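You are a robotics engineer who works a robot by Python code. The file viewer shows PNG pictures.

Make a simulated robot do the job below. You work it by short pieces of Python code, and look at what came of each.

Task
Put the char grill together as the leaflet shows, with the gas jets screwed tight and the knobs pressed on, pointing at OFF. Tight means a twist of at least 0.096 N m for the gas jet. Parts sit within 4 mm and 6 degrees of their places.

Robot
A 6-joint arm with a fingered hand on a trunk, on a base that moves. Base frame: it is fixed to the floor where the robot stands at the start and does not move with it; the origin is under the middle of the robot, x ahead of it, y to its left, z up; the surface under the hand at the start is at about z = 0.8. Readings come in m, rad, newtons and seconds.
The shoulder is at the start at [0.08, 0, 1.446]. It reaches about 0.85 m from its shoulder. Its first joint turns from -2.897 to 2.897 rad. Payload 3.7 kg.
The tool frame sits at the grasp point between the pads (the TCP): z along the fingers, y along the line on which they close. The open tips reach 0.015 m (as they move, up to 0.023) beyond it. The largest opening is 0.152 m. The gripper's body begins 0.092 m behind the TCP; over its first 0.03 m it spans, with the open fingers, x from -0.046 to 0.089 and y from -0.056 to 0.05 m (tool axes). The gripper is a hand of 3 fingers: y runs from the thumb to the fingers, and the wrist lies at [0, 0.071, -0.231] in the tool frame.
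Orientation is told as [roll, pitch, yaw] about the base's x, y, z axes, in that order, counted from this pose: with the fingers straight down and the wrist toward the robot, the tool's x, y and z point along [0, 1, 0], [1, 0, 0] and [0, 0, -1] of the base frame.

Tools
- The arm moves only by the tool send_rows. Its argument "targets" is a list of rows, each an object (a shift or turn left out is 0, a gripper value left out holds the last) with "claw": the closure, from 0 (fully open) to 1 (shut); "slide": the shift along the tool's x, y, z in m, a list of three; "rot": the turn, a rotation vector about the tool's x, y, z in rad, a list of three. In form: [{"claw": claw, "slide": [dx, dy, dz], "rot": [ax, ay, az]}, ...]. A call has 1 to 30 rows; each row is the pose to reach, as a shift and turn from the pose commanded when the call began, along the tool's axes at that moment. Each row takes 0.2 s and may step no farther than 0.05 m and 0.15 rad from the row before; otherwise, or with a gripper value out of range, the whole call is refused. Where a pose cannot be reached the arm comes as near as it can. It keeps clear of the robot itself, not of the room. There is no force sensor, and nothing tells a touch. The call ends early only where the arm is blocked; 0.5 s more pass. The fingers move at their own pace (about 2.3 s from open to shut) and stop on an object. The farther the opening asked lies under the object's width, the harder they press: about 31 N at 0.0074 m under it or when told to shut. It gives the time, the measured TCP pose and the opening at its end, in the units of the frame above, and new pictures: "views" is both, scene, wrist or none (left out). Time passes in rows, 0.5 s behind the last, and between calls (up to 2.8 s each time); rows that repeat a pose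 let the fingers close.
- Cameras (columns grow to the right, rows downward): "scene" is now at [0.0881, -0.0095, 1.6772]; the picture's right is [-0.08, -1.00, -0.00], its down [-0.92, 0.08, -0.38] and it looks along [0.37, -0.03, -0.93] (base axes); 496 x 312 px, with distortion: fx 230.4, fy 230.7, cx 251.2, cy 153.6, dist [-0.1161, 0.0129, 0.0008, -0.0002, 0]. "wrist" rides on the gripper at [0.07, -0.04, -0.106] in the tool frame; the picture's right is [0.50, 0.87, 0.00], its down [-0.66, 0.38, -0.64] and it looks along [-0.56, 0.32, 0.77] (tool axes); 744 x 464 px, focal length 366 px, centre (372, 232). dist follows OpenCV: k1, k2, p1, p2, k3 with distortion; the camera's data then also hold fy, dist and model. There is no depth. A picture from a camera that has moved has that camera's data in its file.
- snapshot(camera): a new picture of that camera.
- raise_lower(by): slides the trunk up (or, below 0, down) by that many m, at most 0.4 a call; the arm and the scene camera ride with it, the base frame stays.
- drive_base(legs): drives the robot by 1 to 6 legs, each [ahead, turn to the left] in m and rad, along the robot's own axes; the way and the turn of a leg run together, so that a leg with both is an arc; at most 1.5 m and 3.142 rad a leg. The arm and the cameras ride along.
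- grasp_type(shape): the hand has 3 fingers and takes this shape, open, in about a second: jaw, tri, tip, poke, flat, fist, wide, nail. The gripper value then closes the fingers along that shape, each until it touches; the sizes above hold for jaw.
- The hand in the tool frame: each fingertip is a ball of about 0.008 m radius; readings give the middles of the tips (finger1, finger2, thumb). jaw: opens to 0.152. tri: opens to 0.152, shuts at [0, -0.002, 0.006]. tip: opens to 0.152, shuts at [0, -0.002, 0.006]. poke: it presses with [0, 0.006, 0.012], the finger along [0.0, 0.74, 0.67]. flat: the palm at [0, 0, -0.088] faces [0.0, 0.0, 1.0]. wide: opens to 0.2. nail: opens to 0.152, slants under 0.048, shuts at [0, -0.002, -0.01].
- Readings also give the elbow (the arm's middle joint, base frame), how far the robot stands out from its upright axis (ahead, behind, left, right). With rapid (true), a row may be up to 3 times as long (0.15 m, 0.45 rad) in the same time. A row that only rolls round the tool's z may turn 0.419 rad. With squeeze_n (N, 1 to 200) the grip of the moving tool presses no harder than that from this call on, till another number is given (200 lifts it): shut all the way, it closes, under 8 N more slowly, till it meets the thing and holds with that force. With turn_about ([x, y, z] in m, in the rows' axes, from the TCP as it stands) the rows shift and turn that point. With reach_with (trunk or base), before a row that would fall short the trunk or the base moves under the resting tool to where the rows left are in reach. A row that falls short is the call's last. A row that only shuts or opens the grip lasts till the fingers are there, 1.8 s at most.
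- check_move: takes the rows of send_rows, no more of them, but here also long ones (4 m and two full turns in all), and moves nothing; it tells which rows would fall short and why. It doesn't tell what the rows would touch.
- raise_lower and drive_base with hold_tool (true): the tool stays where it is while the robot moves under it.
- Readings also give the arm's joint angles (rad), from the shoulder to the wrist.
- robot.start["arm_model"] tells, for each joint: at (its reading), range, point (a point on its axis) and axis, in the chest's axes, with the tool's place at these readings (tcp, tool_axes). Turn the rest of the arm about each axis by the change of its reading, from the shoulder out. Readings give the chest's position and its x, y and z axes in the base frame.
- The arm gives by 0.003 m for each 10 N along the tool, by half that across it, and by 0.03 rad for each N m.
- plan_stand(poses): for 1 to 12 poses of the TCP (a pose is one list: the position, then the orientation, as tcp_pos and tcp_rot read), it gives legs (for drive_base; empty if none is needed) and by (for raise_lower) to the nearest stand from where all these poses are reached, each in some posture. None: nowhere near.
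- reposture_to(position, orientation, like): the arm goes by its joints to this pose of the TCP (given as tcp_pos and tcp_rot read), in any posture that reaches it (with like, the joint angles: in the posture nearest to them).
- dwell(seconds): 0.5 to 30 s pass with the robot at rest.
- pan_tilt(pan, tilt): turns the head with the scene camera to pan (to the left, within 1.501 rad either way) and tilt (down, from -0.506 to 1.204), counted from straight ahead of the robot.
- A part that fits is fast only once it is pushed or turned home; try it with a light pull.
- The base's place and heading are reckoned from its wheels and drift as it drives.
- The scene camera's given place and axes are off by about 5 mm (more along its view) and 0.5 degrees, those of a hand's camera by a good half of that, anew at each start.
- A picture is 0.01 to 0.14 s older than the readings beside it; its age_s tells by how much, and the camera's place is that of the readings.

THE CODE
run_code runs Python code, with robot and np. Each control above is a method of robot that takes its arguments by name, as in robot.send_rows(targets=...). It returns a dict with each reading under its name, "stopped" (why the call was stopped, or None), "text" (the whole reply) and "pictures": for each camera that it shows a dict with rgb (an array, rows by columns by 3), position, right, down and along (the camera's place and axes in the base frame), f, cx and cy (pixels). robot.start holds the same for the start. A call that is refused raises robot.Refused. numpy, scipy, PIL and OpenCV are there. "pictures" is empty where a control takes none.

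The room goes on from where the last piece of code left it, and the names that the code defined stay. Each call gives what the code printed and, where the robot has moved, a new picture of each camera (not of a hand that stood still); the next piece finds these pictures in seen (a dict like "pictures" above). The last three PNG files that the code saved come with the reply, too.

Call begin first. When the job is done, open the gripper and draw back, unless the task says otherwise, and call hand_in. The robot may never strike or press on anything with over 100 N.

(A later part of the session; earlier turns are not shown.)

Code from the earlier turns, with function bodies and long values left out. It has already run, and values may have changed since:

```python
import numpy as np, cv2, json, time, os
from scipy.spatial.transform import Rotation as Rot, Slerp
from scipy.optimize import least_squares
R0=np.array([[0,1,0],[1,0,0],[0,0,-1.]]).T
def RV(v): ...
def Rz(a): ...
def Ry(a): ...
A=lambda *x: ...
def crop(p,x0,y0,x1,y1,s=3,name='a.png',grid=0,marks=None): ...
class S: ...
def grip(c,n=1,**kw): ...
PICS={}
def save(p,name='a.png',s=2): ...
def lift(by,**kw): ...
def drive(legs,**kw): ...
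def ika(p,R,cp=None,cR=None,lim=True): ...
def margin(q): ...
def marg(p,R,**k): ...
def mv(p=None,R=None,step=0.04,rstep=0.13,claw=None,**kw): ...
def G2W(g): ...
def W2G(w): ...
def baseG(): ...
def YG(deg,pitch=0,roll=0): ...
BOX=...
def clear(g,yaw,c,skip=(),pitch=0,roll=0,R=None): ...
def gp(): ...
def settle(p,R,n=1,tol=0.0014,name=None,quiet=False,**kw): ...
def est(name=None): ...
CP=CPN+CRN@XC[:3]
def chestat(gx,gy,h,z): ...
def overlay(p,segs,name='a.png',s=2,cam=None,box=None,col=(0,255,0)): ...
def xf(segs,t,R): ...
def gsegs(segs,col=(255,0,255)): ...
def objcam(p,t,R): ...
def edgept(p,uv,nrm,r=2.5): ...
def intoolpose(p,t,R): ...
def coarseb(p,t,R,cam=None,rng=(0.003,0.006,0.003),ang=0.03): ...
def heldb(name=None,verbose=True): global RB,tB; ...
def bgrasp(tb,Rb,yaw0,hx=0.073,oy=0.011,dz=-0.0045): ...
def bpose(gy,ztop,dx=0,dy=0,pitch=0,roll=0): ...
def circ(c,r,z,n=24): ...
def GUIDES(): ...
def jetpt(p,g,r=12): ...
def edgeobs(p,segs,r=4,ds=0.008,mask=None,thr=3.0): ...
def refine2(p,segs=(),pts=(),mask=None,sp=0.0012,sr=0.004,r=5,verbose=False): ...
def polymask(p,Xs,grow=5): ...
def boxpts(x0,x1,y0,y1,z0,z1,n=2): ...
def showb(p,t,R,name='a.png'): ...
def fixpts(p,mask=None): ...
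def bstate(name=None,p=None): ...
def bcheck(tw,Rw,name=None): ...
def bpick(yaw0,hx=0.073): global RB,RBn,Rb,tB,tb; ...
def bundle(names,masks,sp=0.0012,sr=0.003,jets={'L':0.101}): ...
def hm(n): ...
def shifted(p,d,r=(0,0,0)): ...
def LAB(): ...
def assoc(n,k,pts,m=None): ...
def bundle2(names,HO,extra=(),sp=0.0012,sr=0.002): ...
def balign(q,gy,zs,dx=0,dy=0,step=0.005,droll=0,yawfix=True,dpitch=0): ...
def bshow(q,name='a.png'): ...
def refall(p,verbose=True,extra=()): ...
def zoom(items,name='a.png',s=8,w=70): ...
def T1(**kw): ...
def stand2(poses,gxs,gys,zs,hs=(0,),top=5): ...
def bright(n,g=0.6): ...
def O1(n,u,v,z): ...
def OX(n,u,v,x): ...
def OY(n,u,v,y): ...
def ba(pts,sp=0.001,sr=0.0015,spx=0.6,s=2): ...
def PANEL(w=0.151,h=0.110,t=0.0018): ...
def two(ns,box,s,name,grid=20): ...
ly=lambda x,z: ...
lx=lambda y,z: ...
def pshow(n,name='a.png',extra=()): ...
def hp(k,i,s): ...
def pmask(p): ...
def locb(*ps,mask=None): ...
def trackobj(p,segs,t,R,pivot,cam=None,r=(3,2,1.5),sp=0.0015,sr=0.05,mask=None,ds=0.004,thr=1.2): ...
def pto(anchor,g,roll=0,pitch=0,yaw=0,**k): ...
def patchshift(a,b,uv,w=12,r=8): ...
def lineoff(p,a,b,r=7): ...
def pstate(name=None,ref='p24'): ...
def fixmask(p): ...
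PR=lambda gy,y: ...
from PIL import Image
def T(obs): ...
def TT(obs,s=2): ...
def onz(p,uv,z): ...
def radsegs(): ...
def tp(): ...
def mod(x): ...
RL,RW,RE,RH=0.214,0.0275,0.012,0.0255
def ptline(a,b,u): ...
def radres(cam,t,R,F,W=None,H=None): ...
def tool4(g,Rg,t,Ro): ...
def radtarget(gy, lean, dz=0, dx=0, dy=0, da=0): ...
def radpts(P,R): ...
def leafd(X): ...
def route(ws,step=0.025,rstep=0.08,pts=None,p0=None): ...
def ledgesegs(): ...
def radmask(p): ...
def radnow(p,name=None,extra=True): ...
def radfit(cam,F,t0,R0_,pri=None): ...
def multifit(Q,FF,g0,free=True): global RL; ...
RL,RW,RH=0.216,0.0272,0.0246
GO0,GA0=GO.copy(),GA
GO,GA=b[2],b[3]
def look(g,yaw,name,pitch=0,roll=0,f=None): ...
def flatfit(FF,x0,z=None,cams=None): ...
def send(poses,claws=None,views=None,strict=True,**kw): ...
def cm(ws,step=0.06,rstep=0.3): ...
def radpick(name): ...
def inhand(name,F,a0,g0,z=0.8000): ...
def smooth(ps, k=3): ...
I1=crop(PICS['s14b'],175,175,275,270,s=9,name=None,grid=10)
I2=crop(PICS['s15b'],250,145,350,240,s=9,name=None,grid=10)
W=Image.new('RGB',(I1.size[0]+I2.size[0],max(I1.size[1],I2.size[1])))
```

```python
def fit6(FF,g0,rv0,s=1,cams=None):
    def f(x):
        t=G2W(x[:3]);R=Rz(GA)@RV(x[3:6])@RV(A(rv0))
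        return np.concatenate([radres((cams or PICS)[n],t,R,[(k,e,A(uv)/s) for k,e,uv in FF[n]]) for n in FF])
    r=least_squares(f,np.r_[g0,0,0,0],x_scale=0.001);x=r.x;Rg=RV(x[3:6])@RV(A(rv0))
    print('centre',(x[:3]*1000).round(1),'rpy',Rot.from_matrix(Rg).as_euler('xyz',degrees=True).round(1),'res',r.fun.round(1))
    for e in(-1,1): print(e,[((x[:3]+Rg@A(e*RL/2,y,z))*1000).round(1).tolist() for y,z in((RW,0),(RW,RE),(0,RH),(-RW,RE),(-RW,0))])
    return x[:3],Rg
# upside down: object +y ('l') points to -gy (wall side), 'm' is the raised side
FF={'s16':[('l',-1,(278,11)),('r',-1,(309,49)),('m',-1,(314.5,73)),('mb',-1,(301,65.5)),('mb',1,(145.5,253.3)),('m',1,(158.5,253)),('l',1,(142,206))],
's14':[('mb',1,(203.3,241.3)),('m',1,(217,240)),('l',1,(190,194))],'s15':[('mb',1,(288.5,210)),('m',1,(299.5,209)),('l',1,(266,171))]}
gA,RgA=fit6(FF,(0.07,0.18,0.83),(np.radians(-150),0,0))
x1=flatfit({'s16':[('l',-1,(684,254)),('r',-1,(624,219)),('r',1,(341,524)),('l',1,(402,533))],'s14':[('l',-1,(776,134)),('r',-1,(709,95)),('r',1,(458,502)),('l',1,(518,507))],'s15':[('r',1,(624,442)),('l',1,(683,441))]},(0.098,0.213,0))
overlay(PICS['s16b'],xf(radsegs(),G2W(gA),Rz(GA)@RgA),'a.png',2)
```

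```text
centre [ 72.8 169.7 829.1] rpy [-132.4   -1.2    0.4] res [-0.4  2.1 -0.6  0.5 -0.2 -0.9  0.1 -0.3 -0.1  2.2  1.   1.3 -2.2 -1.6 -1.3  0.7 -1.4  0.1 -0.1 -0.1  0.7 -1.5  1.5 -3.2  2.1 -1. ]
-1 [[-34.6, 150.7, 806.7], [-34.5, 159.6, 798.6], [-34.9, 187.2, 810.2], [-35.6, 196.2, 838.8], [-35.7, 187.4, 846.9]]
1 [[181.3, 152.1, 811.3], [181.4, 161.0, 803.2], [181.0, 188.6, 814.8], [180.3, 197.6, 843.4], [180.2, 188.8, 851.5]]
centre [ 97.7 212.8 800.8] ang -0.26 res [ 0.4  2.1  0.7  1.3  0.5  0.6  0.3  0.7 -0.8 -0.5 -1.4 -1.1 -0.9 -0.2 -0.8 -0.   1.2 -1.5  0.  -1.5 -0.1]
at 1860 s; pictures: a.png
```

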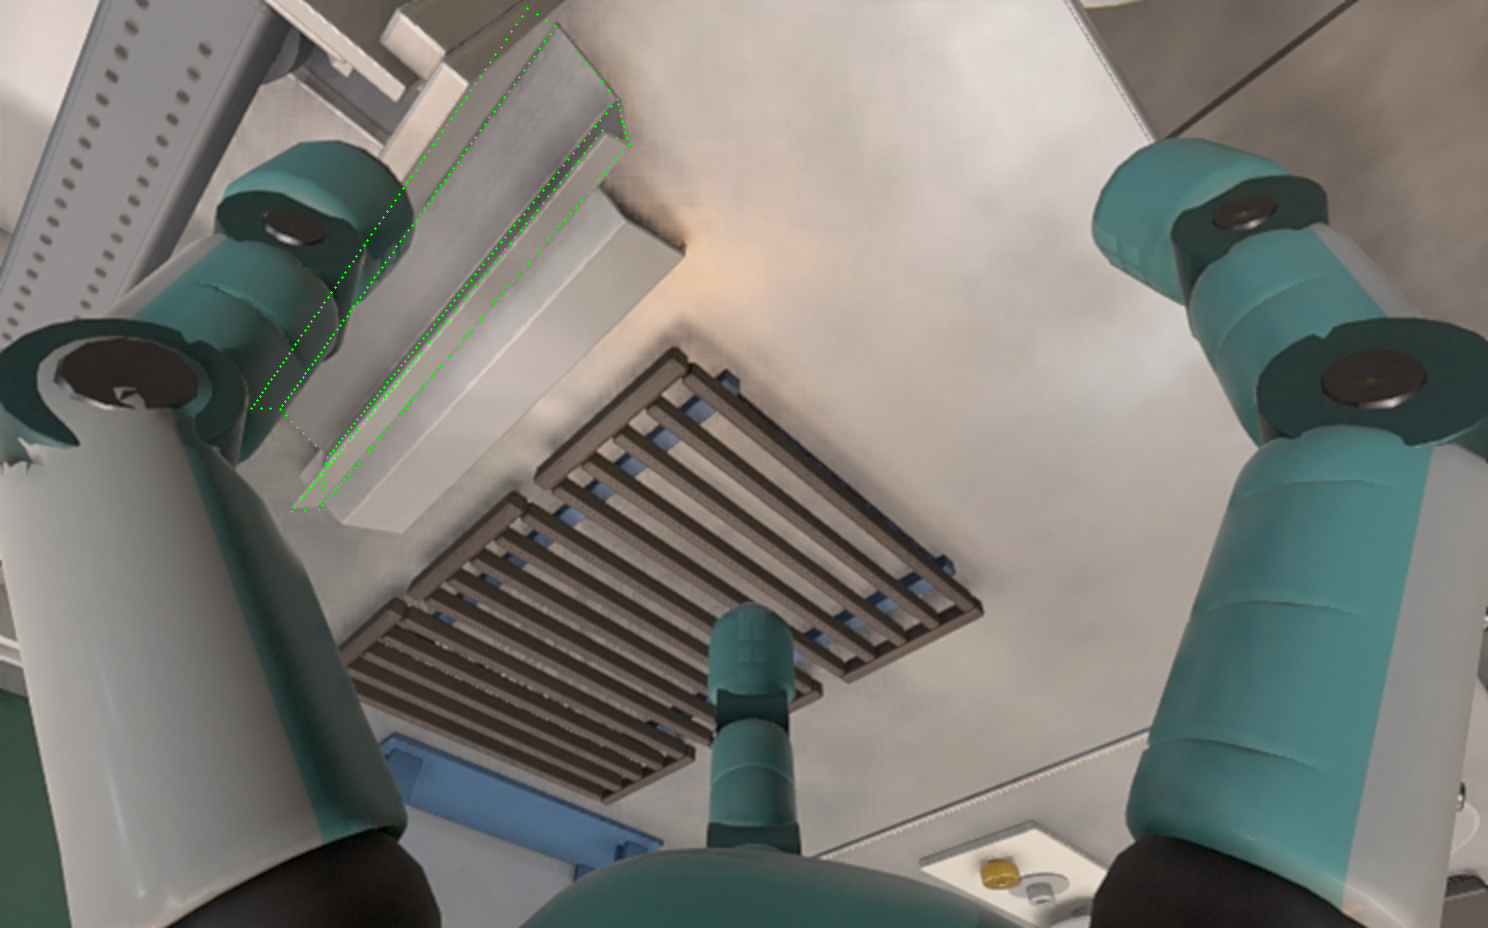

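```python
def ony(p,uv,y):
    d=p['right']*(uv[0]-p['cx'])/p['f']+p['down']*(uv[1]-p['cy'])/p['f']+p['along']
    o=W2G(p['position']);dg=Rz(-GA)@d
    return o+dg*(y-o[1])/dg[1]
for n,uv in(('s15',(597,0)),('s15',(530,340)),('s15',(503,445)),('s14',(553,0)),('s14',(375,395)),('s16',(560,5))):
    print(n,[ony(PICS[n],A(uv)/2,y).round(4) for y in(0.157,0.159)])
for n,uv in(('s15',(522,0)),('s15',(437,603)),('s14',(452,0)),('s16',(467,84))): print('top outer',onz(PICS[n],A(uv)/2,0.9345))
GOs,GAs=GO.copy(),GA;GO,GA=GO0.copy(),GA0
for n,uv in(('r3',(340,578)),('r3',(320,573)),('r3',(360,595)),('r3',(585,757)),('r3',(601,770)),('r1',(118,168)),('r1',(105,150)),('r1',(124,185)),('r1',(303,515))): print('foot',n,onz(PICS[n],A(uv)/2,0.801))
crop(PICS['r3'],130,260,350,430,s=7,name='a.png',grid=20)
GO,GA=GOs,GAs
```

```text
s15 [array([0.042 , 0.157 , 0.7942]), array([0.0386, 0.159 , 0.812 ])]
s15 [array([0.1905, 0.157 , 0.7912]), array([0.1784, 0.159 , 0.8092])]
s15 [array([0.2378, 0.157 , 0.8163]), array([0.223 , 0.159 , 0.8328])]
s14 [array([0.0091, 0.157 , 0.7654]), array([0.0043, 0.159 , 0.7849])]
s14 [array([0.2171, 0.157 , 0.7704]), array([0.1992, 0.159 , 0.7897])]
s16 [array([-0.0398,  0.157 ,  0.7956]), array([-0.0504,  0.159 ,  0.8365])]
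top outer [0.0203 0.1593 0.9345]
top outer [0.2108 0.1597 0.9345]
top outer [-0.0227  0.1605  0.9345]
top outer [-0.0541  0.1593  0.9345]
foot r3 [ 0.1803 -0.148   0.801 ]
foot r3 [ 0.1877 -0.1424  0.801 ]
foot r3 [ 0.1664 -0.1463  0.801 ]
foot r3 [-0.0176 -0.145   0.801 ]
foot r3 [-0.0363 -0.1437  0.801 ]
foot r1 [ 0.1767 -0.1521  0.801 ]
foot r1 [ 0.1838 -0.1507  0.801 ]
foot r1 [ 0.1698 -0.1508  0.801 ]
foot r1 [-0.0209 -0.1517  0.801 ]
at 1860 s; pictures: a.png
```

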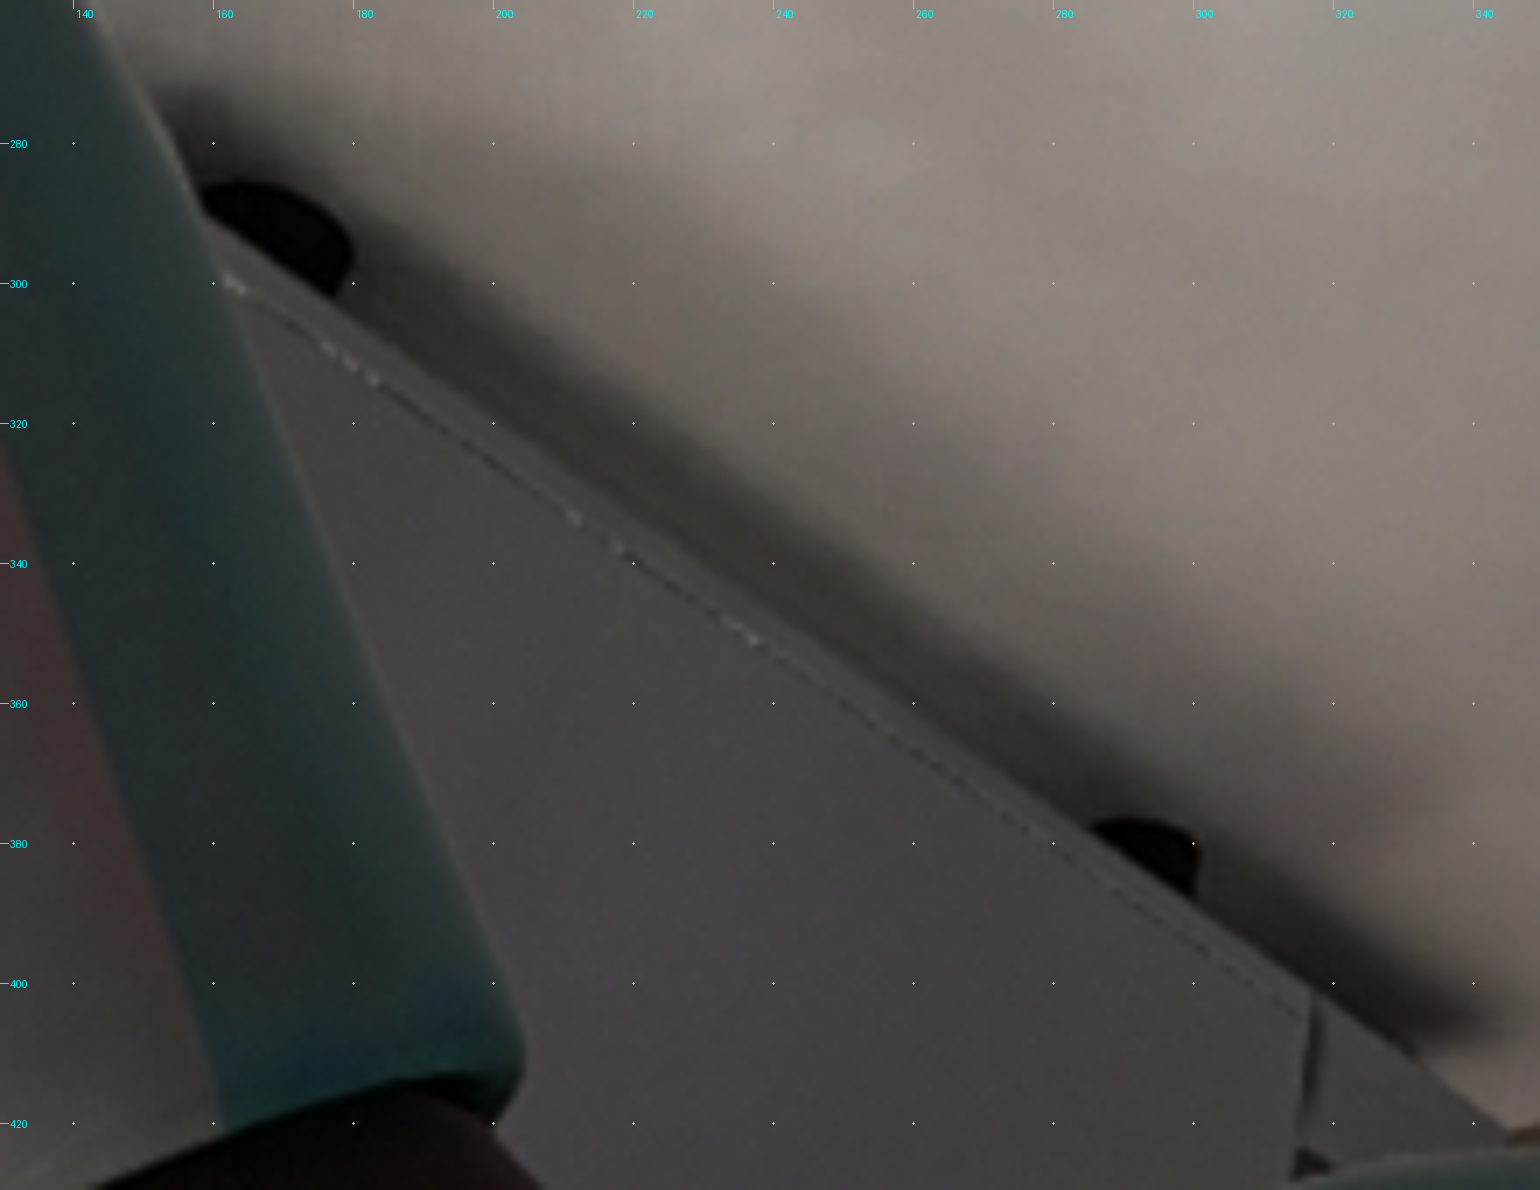

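```python
BOX['wallL']=([-0.054,0.1523,0.82],[0.213,0.1597,0.935])
b=baseG()
def thumbpose(g,yaw,r=0.069,roll=0):
    R=YG(yaw,0,roll);return G2W(g)-R@A(0,-r,0.006),R
for bx,cz in((-0.442,1.463),(-0.442,1.33),(-0.38,1.463),(-0.38,1.35),(-0.33,1.40),(-0.33,1.33),(-0.30,1.33)):
    cp,cR=chestat(bx,b[1],b[2],cz)
    for yaw in(95,105):
        print(bx,cz,yaw,[round(float(marg(*thumbpose((x,0.192,z),yaw),cp=cp,cR=cR)),2) for x,z in((-0.05,0.96),(-0.05,0.833),(0.0,0.833),(0.05,0.833),(0.1,0.833),(0.15,0.833),(0.2,0.833),(0.2,0.96))])
for yaw in(95,105):
    P,R=thumbpose((0.05,0.192,0.833),yaw);print(clear(W2G(P),0,0.2,R=R),W2G(P+R@CP))
```

```text
-0.442 1.463 95 [0.12, 0.49, 0.53, 0.6, 0.55, -9.0, -9.0, -9.0]
-0.442 1.463 105 [0.22, 0.6, 0.62, 0.68, 0.78, -9.0, -9.0, 0.62]
-0.442 1.33 95 [-0.23, 0.1, 0.14, 0.2, 0.27, 0.39, -9.0, 0.22]
-0.442 1.33 105 [-0.16, 0.21, 0.23, 0.28, 0.35, 0.44, 0.6, 0.25]
-0.38 1.463 95 [0.1, 0.47, 0.48, 0.51, 0.58, 0.69, -9.0, 0.38]
-0.38 1.463 105 [0.21, 0.59, 0.59, 0.62, 0.66, 0.75, -9.0, 0.43]
-0.38 1.35 95 [-0.23, 0.14, 0.15, 0.18, 0.23, 0.31, 0.42, 0.09]
-0.38 1.35 105 [-0.15, 0.26, 0.26, 0.28, 0.32, 0.38, 0.47, 0.15]
-0.33 1.4 95 [-0.1, 0.28, 0.28, 0.3, 0.33, 0.38, 0.46, 0.11]
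-0.33 1.4 105 [0.01, 0.42, 0.41, 0.41, 0.43, 0.47, 0.53, 0.18]
-0.33 1.33 95 [-0.31, 0.08, 0.08, 0.1, 0.13, 0.18, 0.25, -0.05]
-0.33 1.33 105 [-0.24, 0.2, 0.19, 0.2, 0.23, 0.27, 0.33, 0.01]
-0.3 1.33 95 [-0.33, 0.08, 0.08, 0.08, 0.11, 0.15, 0.21, -0.1]
-0.3 1.33 105 [-0.25, 0.17, 0.2, 0.19, 0.21, 0.24, 0.29, -0.04]
(np.float64(20.3), 'wallL') [-0.0216  0.2129  0.9476]
(np.float64(20.4), 'wallL') [-0.0242  0.2002  0.9476]
at 1860 s; pictures: none, as the robot has not moved
```

```python
grip(0.2)
P,R=thumbpose((-0.053,0.192,0.90),105)
print(cm([(P,R),thumbpose((-0.053,0.192,0.833),105),thumbpose((0.08,0.192,0.833),105)])[:200])
mv(P,R)
P,R=thumbpose((-0.053,0.192,0.835),105)
p=settle(P,R,name='t0',step=0.015)
overlay(p,xf(radsegs(),G2W(gA),Rz(GA)@RgA),'a.png',2)
def tipsG(): return (np.array([W2G(S.p+S.R@t) for t in S.tips])*1000).round(1).tolist()
print(tipsG())
```

```text
every row is in reach
fingertips at the last pose, as now bent (base frame): [[0.279, 0.151, 0.831], [0.38, 0.207, 0.831], [0.379, 0.091, 0.832]]
settle 1 err mm [-0.8  0.2 -1.1] rot [ 0.002 -0.004  0.001]
[[-138.3, 275.9, 833.3], [-24.1, 308.0, 834.5], [-53.8, 192.5, 834.6]]
at 1864 s; pictures: scene, wrist, a.png
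```

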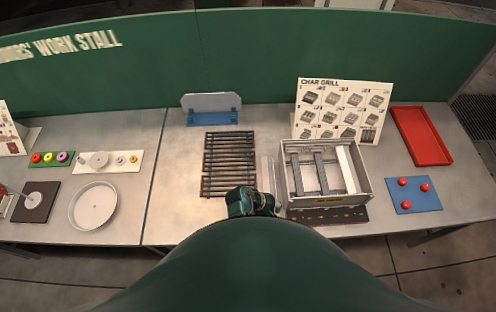

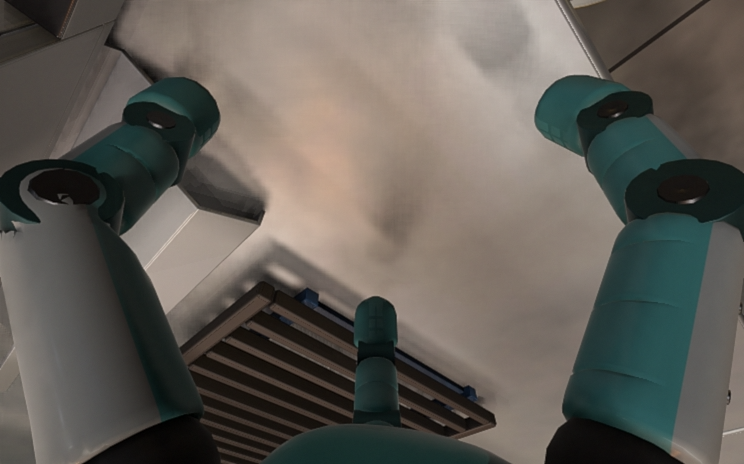

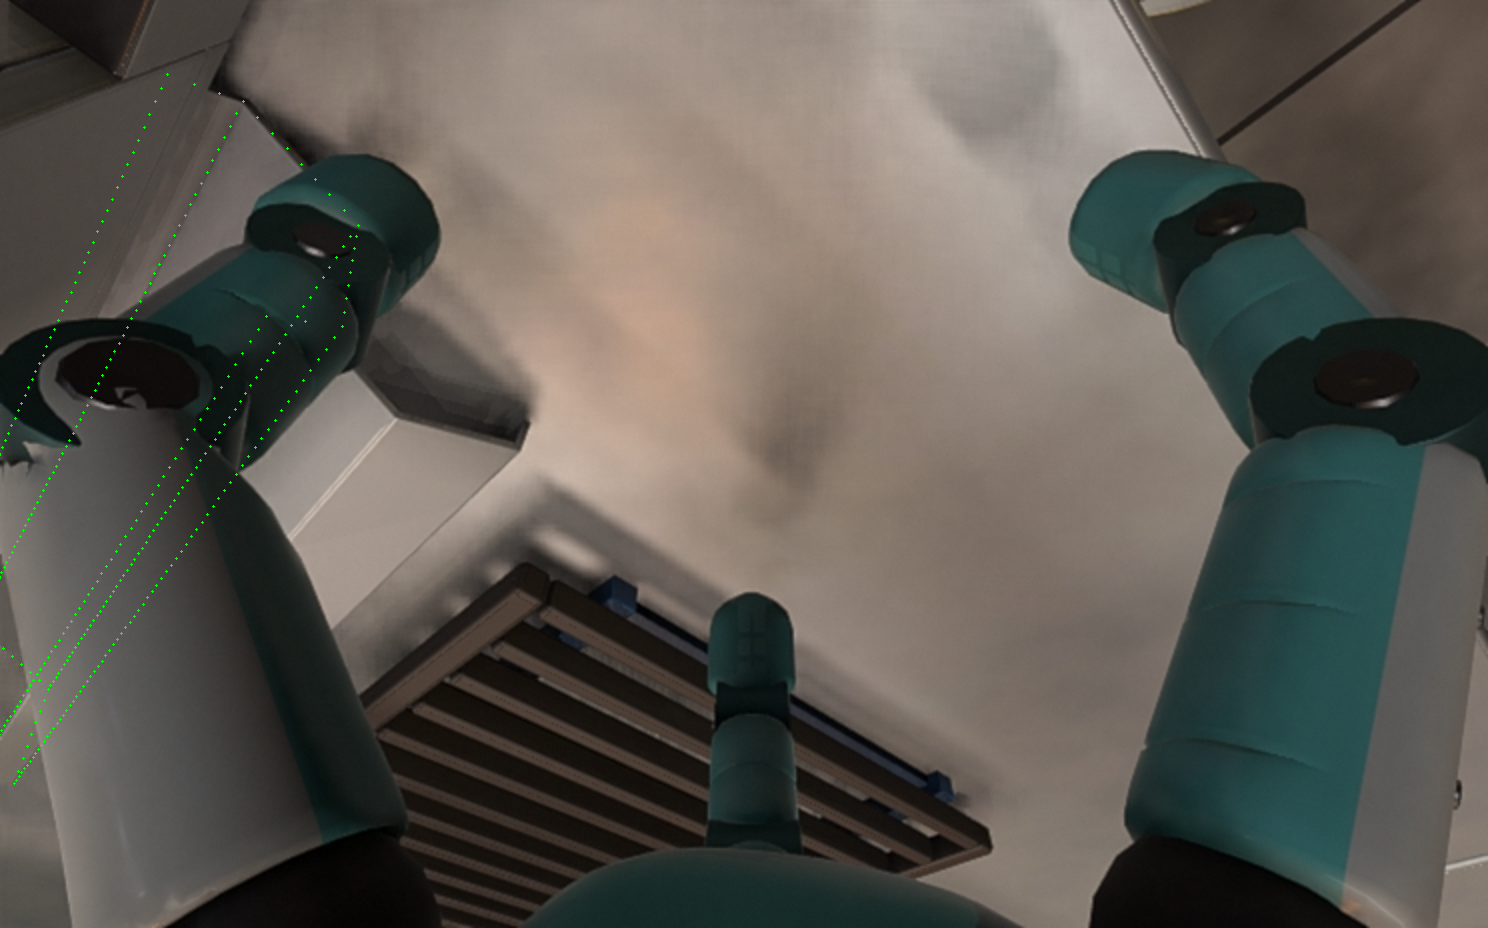

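```python
mv(*thumbpose((-0.052,0.192,0.834),105,roll=3))
mv(*thumbpose((-0.005,0.192,0.834),105,roll=3),step=0.005);p=est('t1');print(tipsG(),S.p-S.pc)
mv(*thumbpose((0.04,0.192,0.834),105,roll=3),step=0.005);p=est('t2');print(tipsG(),S.p-S.pc)
two(['t1','t2'],(0,0,400,400),2.4,'a.png',grid=0)
```

```text
[[-89.8, 274.5, 836.3], [24.4, 306.5, 839.3], [-5.2, 191.2, 833.0]] [ 0.0001 -0.0008 -0.0013]
[[-43.1, 275.7, 837.2], [71.0, 307.7, 840.4], [41.5, 192.4, 834.4]] [ 0.0014  0.0008 -0.0002]
at 1869 s; pictures: scene, wrist, a.png
```

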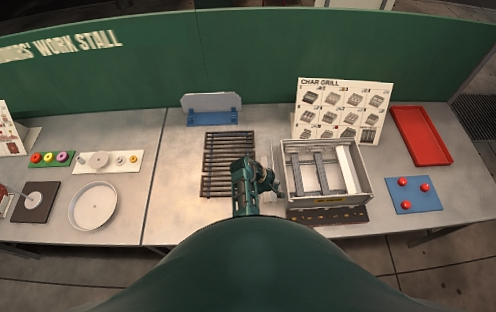

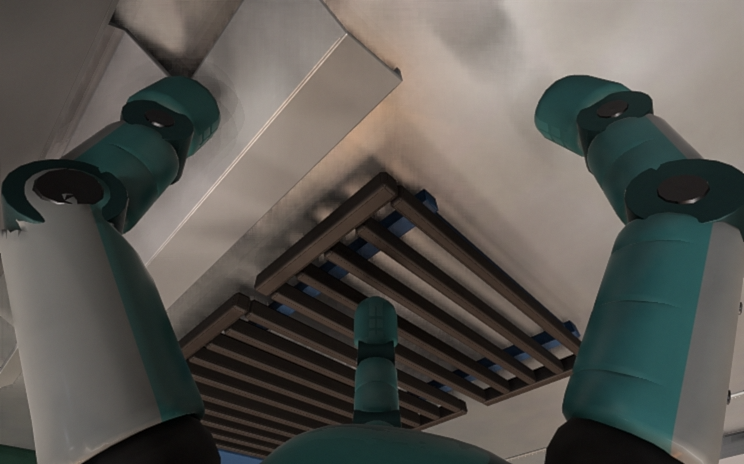

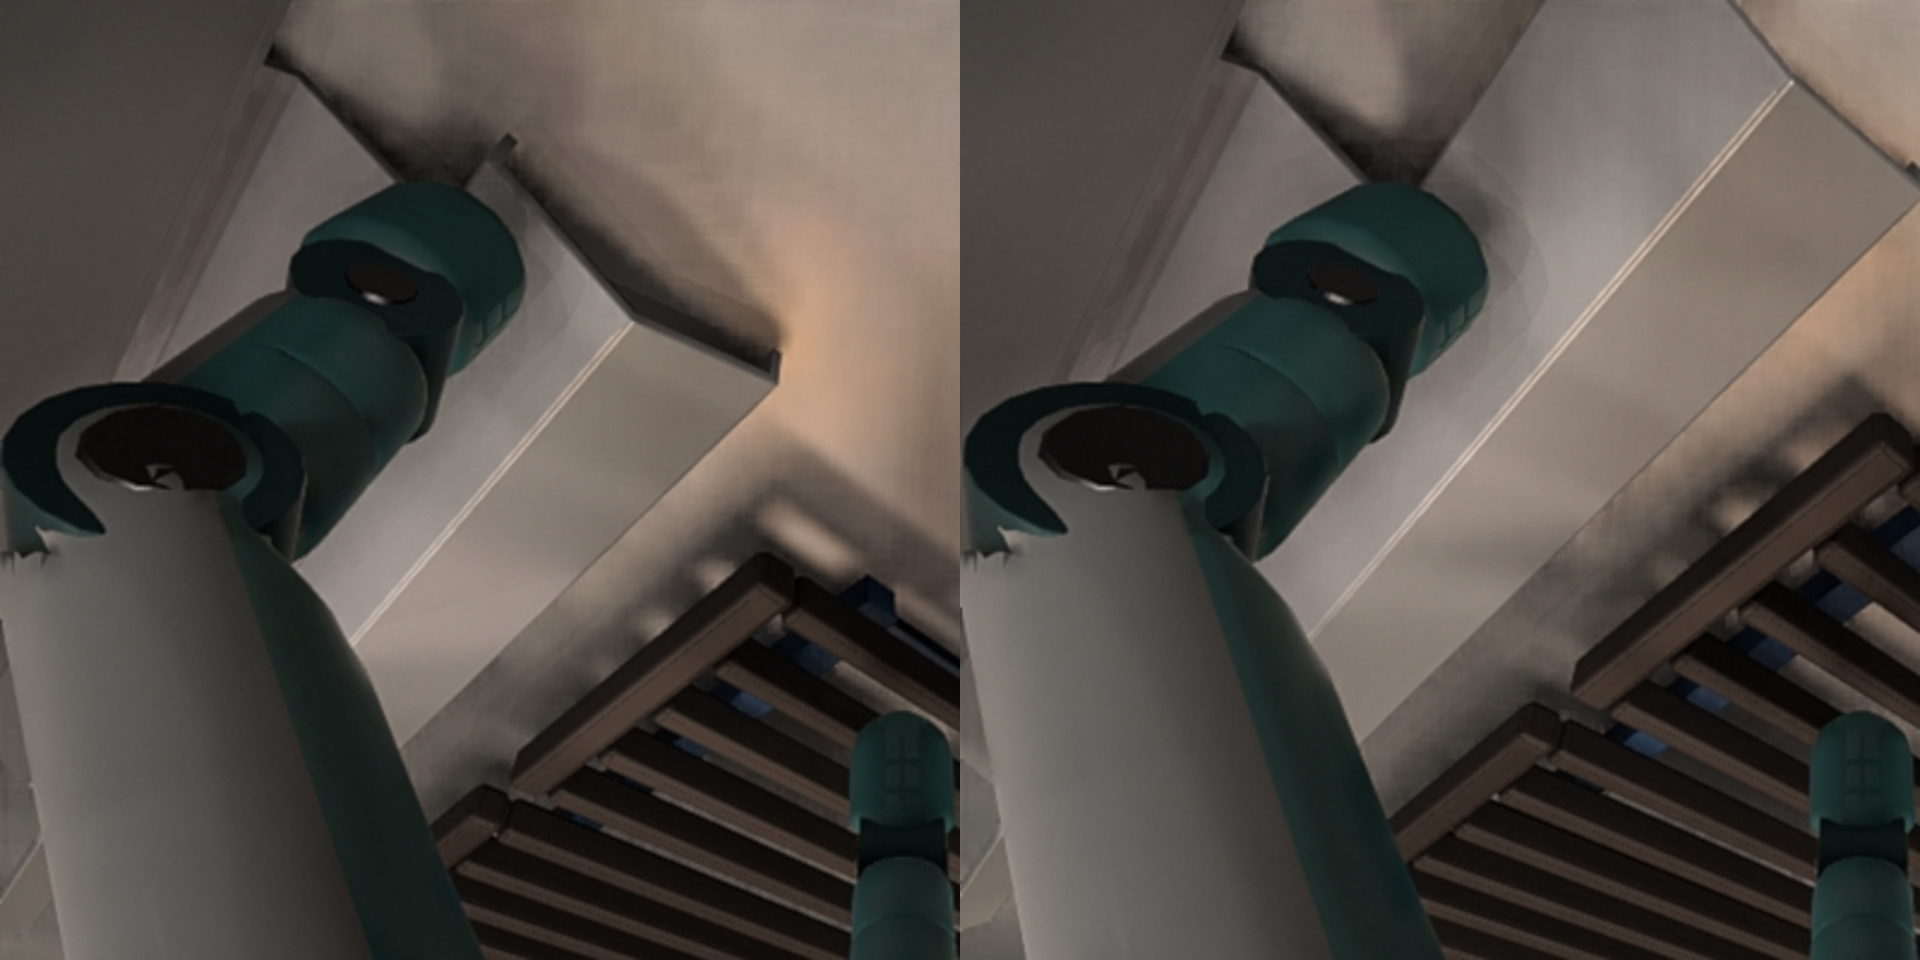

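```python
print(cm([thumbpose((0.102,0.192,0.834),105,roll=3)],0.01)[:100])
mv(*thumbpose((0.08,0.192,0.834),105,roll=3),step=0.005);p=est('t3');print(tipsG(),S.p-S.pc)
mv(*thumbpose((0.102,0.192,0.834),105,roll=3),step=0.003);p=est('t4');print(tipsG(),S.p-S.pc)
mv(*thumbpose((0.088,0.192,0.834),105,roll=3),step=0.005)
mv(*thumbpose((0.085,0.20,0.92),105,roll=3),step=0.02);p=est('t5')
two(['t3','t4'],(0,0,400,400),2.4,'a.png',grid=0);save(p,'b.png',2)
```

```text
every row is in reach
fingertips at the last pose, as now bent (base frame): [[0.299, 0.155, 0.838],
[[-4.0, 274.3, 837.1], [110.1, 306.4, 840.3], [80.9, 189.6, 832.4]] [ 0.0008 -0.0007 -0.0003]
[[17.9, 274.2, 836.3], [132.1, 306.1, 839.1], [103.2, 190.7, 832.3]] [ 0.0008 -0.001  -0.0013]
at 1875 s; pictures: scene, wrist, a.png, b.png
```

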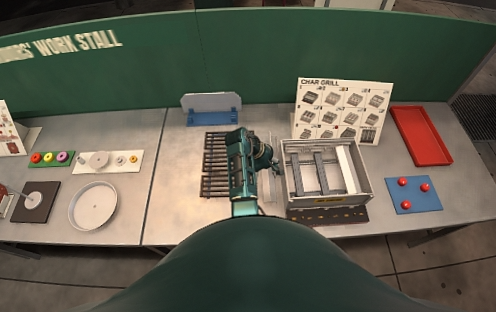

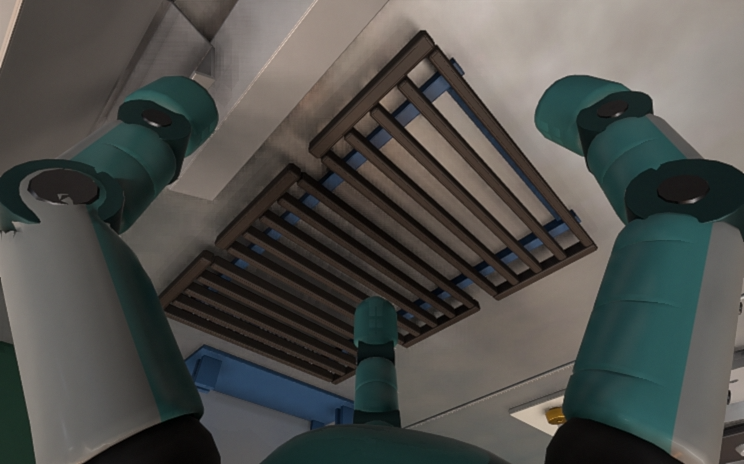

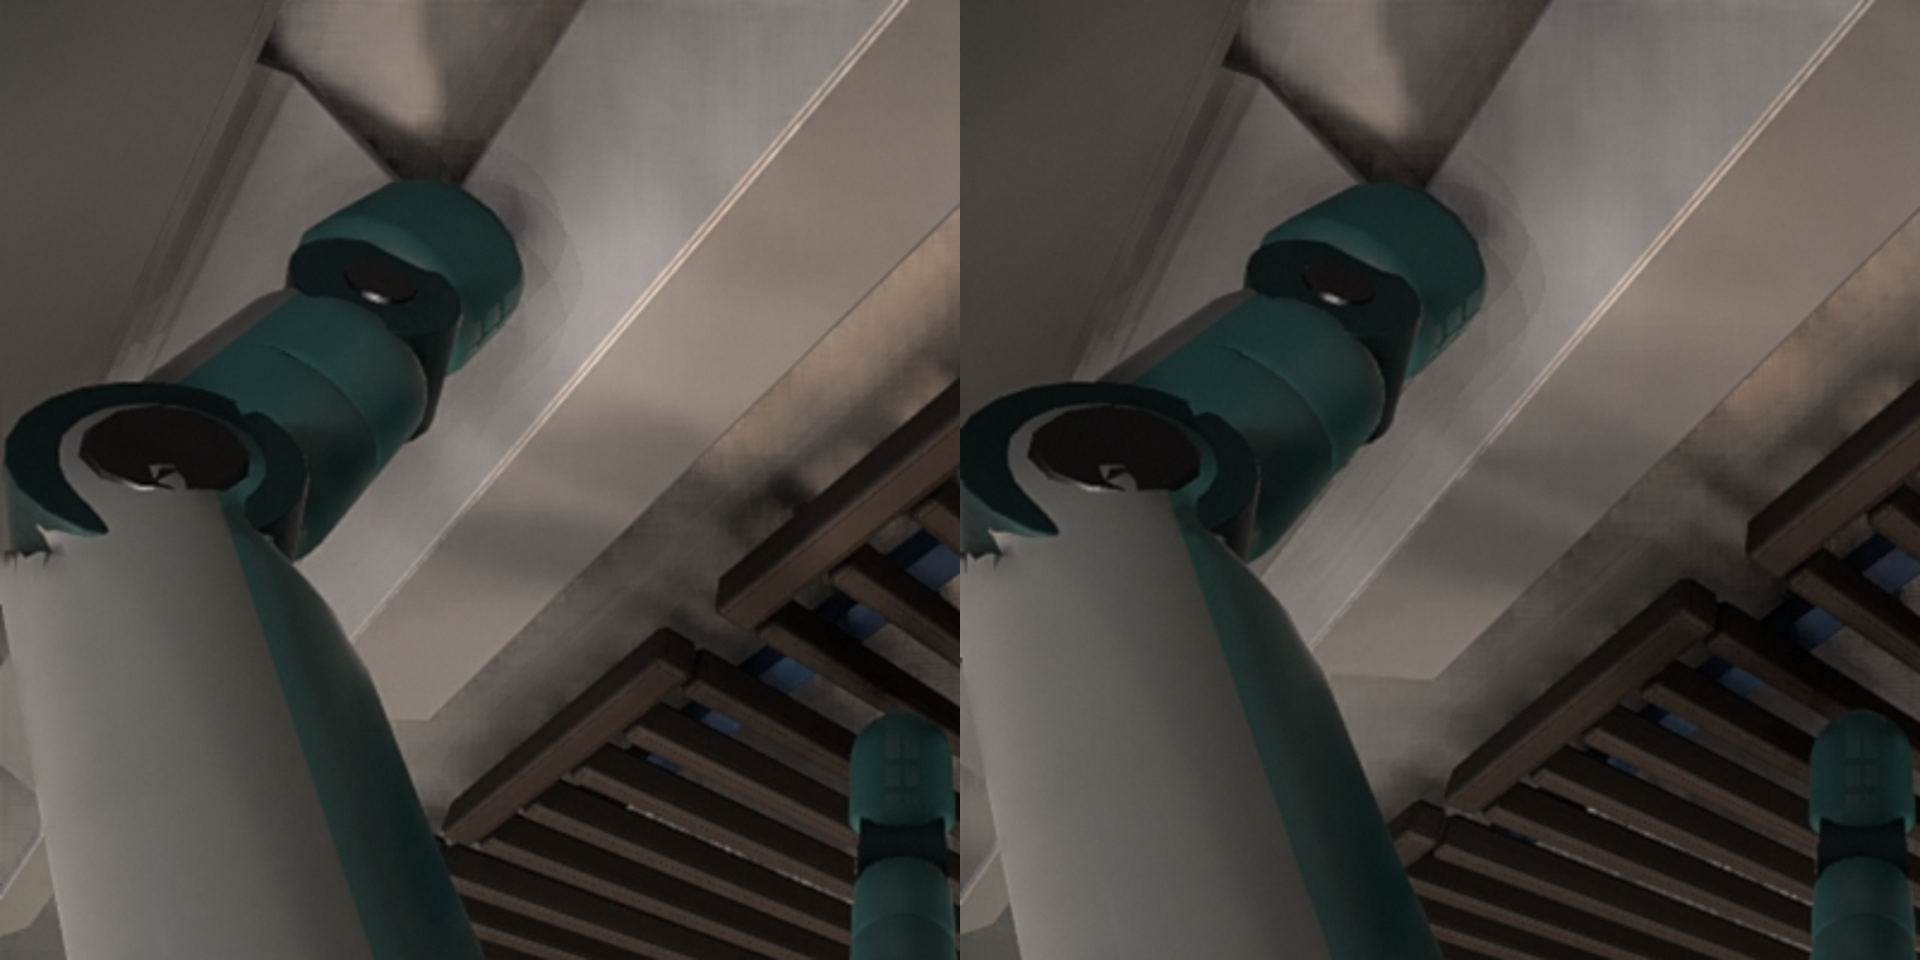

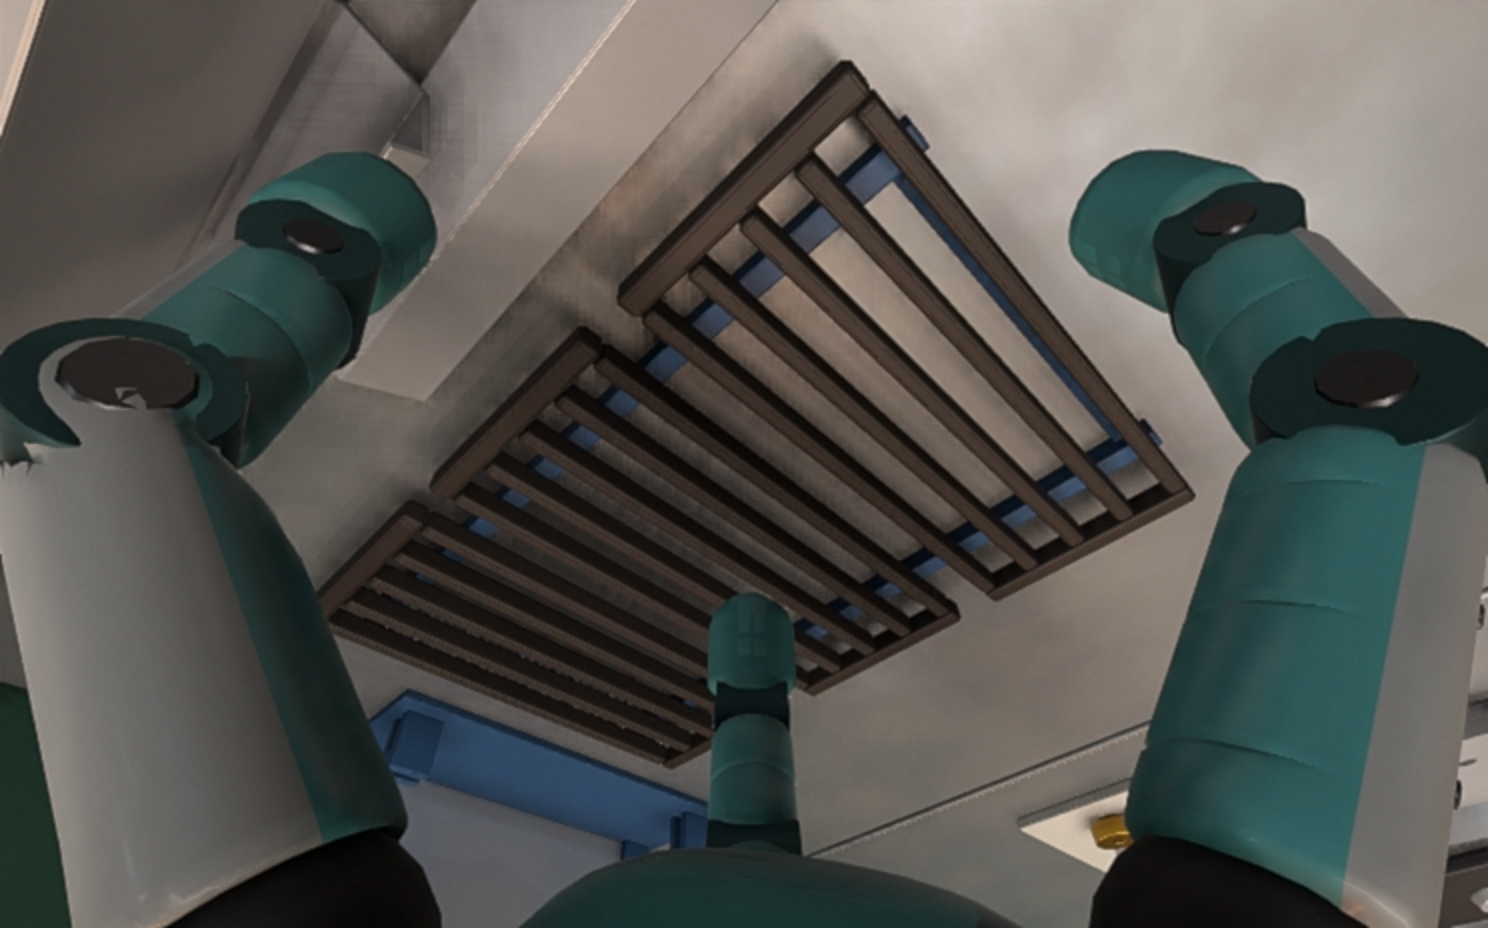

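```python
def LR(yaw,lean): return Rz(GA+np.radians(yaw))@Ry(np.radians(-lean))@R0   # lean>0: hand leans toward the thumb side
b=baseG();print(b)
def qs(g,R,cp,cR):
    s=[q for q in ika(G2W(g),R,cp=cp,cR=cR) if q[5]<0] or ika(G2W(g),R,cp=cp,cR=cR)
    return None if not s else max(s,key=margin)
for bx,cz in((-0.442,1.30),(-0.38,1.40),(-0.38,1.33),(-0.33,1.463),(-0.33,1.40),(-0.28,1.463),(-0.28,1.40)):
    cp,cR=chestat(bx,b[1],b[2],cz)
    print(bx,cz,[round(float(marg(G2W(g),LR(90,l),cp=cp,cR=cR)),2) for g,l in(((0.235,0.19,0.832),-20),((0.235,0.215,0.9),-20),((0.2,0.3,0.93),-10),((0.15,0.23,1.0),0))])
for bx,cz in((-0.38,1.40),(-0.38,1.463),(-0.45,1.463),(-0.55,1.463),(-0.55,1.35),(-0.65,1.35)):
    cp,cR=chestat(bx,b[1],b[2],cz)
    for yaw,g in((0,(-0.06,0.40,0.845)),(45,(-0.05,0.55,0.845)),(90,(-0.02,0.60,0.845)),(0,(0.1,0.6,0.845))):
        q=qs(g,LR(yaw,66),cp,cR);print(bx,cz,yaw,None if q is None else (q.round(2),round(margin(q),2)))
```

```text
[-0.442   0.304  -0.0394]
-0.442 1.3 [-9.0, -9.0, 0.22, -0.03]
-0.38 1.4 [-9.0, -9.0, 0.23, 0.04]
-0.38 1.33 [-9.0, 0.34, 0.08, -0.11]
-0.33 1.463 [-9.0, -9.0, 0.27, 0.12]
-0.33 1.4 [-9.0, 0.37, 0.12, -0.04]
-0.28 1.463 [-9.0, 0.42, 0.18, 0.07]
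-0.28 1.4 [0.48, 0.28, 0.03, -0.09]
-0.38 1.4 0 (array([-1.07, -0.52,  0.  ,  1.9 , -0.42, -1.17,  1.15]), np.float64(0.64))
-0.38 1.4 45 (array([-0.81, -0.36,  0.  ,  1.82,  0.01, -1.  , -0.02]), np.float64(0.75))
-0.38 1.4 90 (array([-0.43,  0.03,  0.  ,  1.46,  0.43, -1.33, -1.25]), np.float64(0.68))
-0.38 1.4 0 (array([-0.98,  0.24,  0.  ,  1.19, -0.39, -1.17,  1.04]), np.float64(0.84))
-0.38 1.463 0 (array([-1.07, -0.44,  0.  ,  1.6 , -0.47, -0.97,  1.26]), np.float64(0.71))
-0.38 1.463 45 (array([-0.81, -0.29,  0.  ,  1.51,  0.01, -0.77, -0.02]), np.float64(0.86))
-0.38 1.463 90 (array([-0.43,  0.1 ,  0.  ,  1.12,  0.48, -1.08, -1.38]), np.float64(0.92))
-0.38 1.463 0 (array([-0.98,  0.36,  0.  ,  0.74, -0.48, -0.87,  1.21]), np.float64(0.7))
-0.45 1.463 0 (array([-0.69, -0.32,  0.  ,  1.53, -0.35, -0.87,  0.83]), np.float64(0.84))
-0.45 1.463 45 (array([-0.59, -0.14,  0.  ,  1.38,  0.14, -0.81, -0.31]), np.float64(1.01))
-0.45 1.463 90 (array([-0.36,  0.36,  0.  ,  0.73,  0.52, -1.  , -1.52]), np.float64(0.7))
-0.45 1.463 0 None
-0.55 1.463 0 (array([-0.44, -0.07,  0.  ,  1.32, -0.23, -0.84,  0.52]), np.float64(1.08))
-0.55 1.463 45 (array([-0.42,  0.14,  0.  ,  1.06,  0.24, -0.8 , -0.54]), np.float64(1.03))
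-0.55 1.463 90 None
-0.55 1.463 0 None
-0.55 1.35 0 (array([-0.44, -0.15,  0.  ,  1.84, -0.18, -1.27,  0.42]), np.float64(0.73))
-0.55 1.35 45 (array([-0.42,  0.05,  0.  ,  1.63,  0.18, -1.26, -0.42]), np.float64(0.75))
-0.55 1.35 90 (array([-0.29,  0.56,  0.  ,  0.85,  0.46, -1.32, -1.42]), np.float64(0.69))
-0.55 1.35 0 (array([-0.69,  0.7 ,  0.  ,  0.58, -0.33, -0.94,  0.8 ]), np.float64(0.54))
-0.65 1.35 0 (array([-0.32,  0.13,  0.  ,  1.53, -0.13, -1.22,  0.3 ]), np.float64(0.79))
-0.65 1.35 45 (array([-0.33,  0.34,  0.  ,  1.22,  0.23, -1.17, -0.54]), np.float64(0.84))
-0.65 1.35 90 None
-0.65 1.35 0 None
at 1875 s; pictures: none, as the robot has not moved
```

```python
mv(G2W((0.05,0.27,1.0)),YG(95))
drive([[0.155,0]]);print(baseG(),gp())
mv(G2W((0.06,0.08,1.02)),YG(85));p=est('u0')
locb(p);locb(p);print(baseG())
overlay(p,gsegs(ledgesegs()),'c.png',2)
mv(G2W((0.20,0.26,1.02)),YG(95))
lift(-0.08);print(gp(),S.cp)
p=est('u1');save(p,'a.png',2)
```

```text
base [-0.0007  0.0989  0.214 ] None
[-0.2867  0.2952 -0.0354] [210.8 264.5 997.3]
G shift mm [ 0.28 -0.09] deg -0.05 n 12 rms px 0.27
G shift mm [-0.  0.] deg 0.0 n 12 rms px 0.27
[-0.2873  0.2952 -0.0346]
[200.5 263.2 944.4] [-0.0007  0.1001  1.3835]
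at 1883 s; pictures: scene, wrist, c.png, a.png
```

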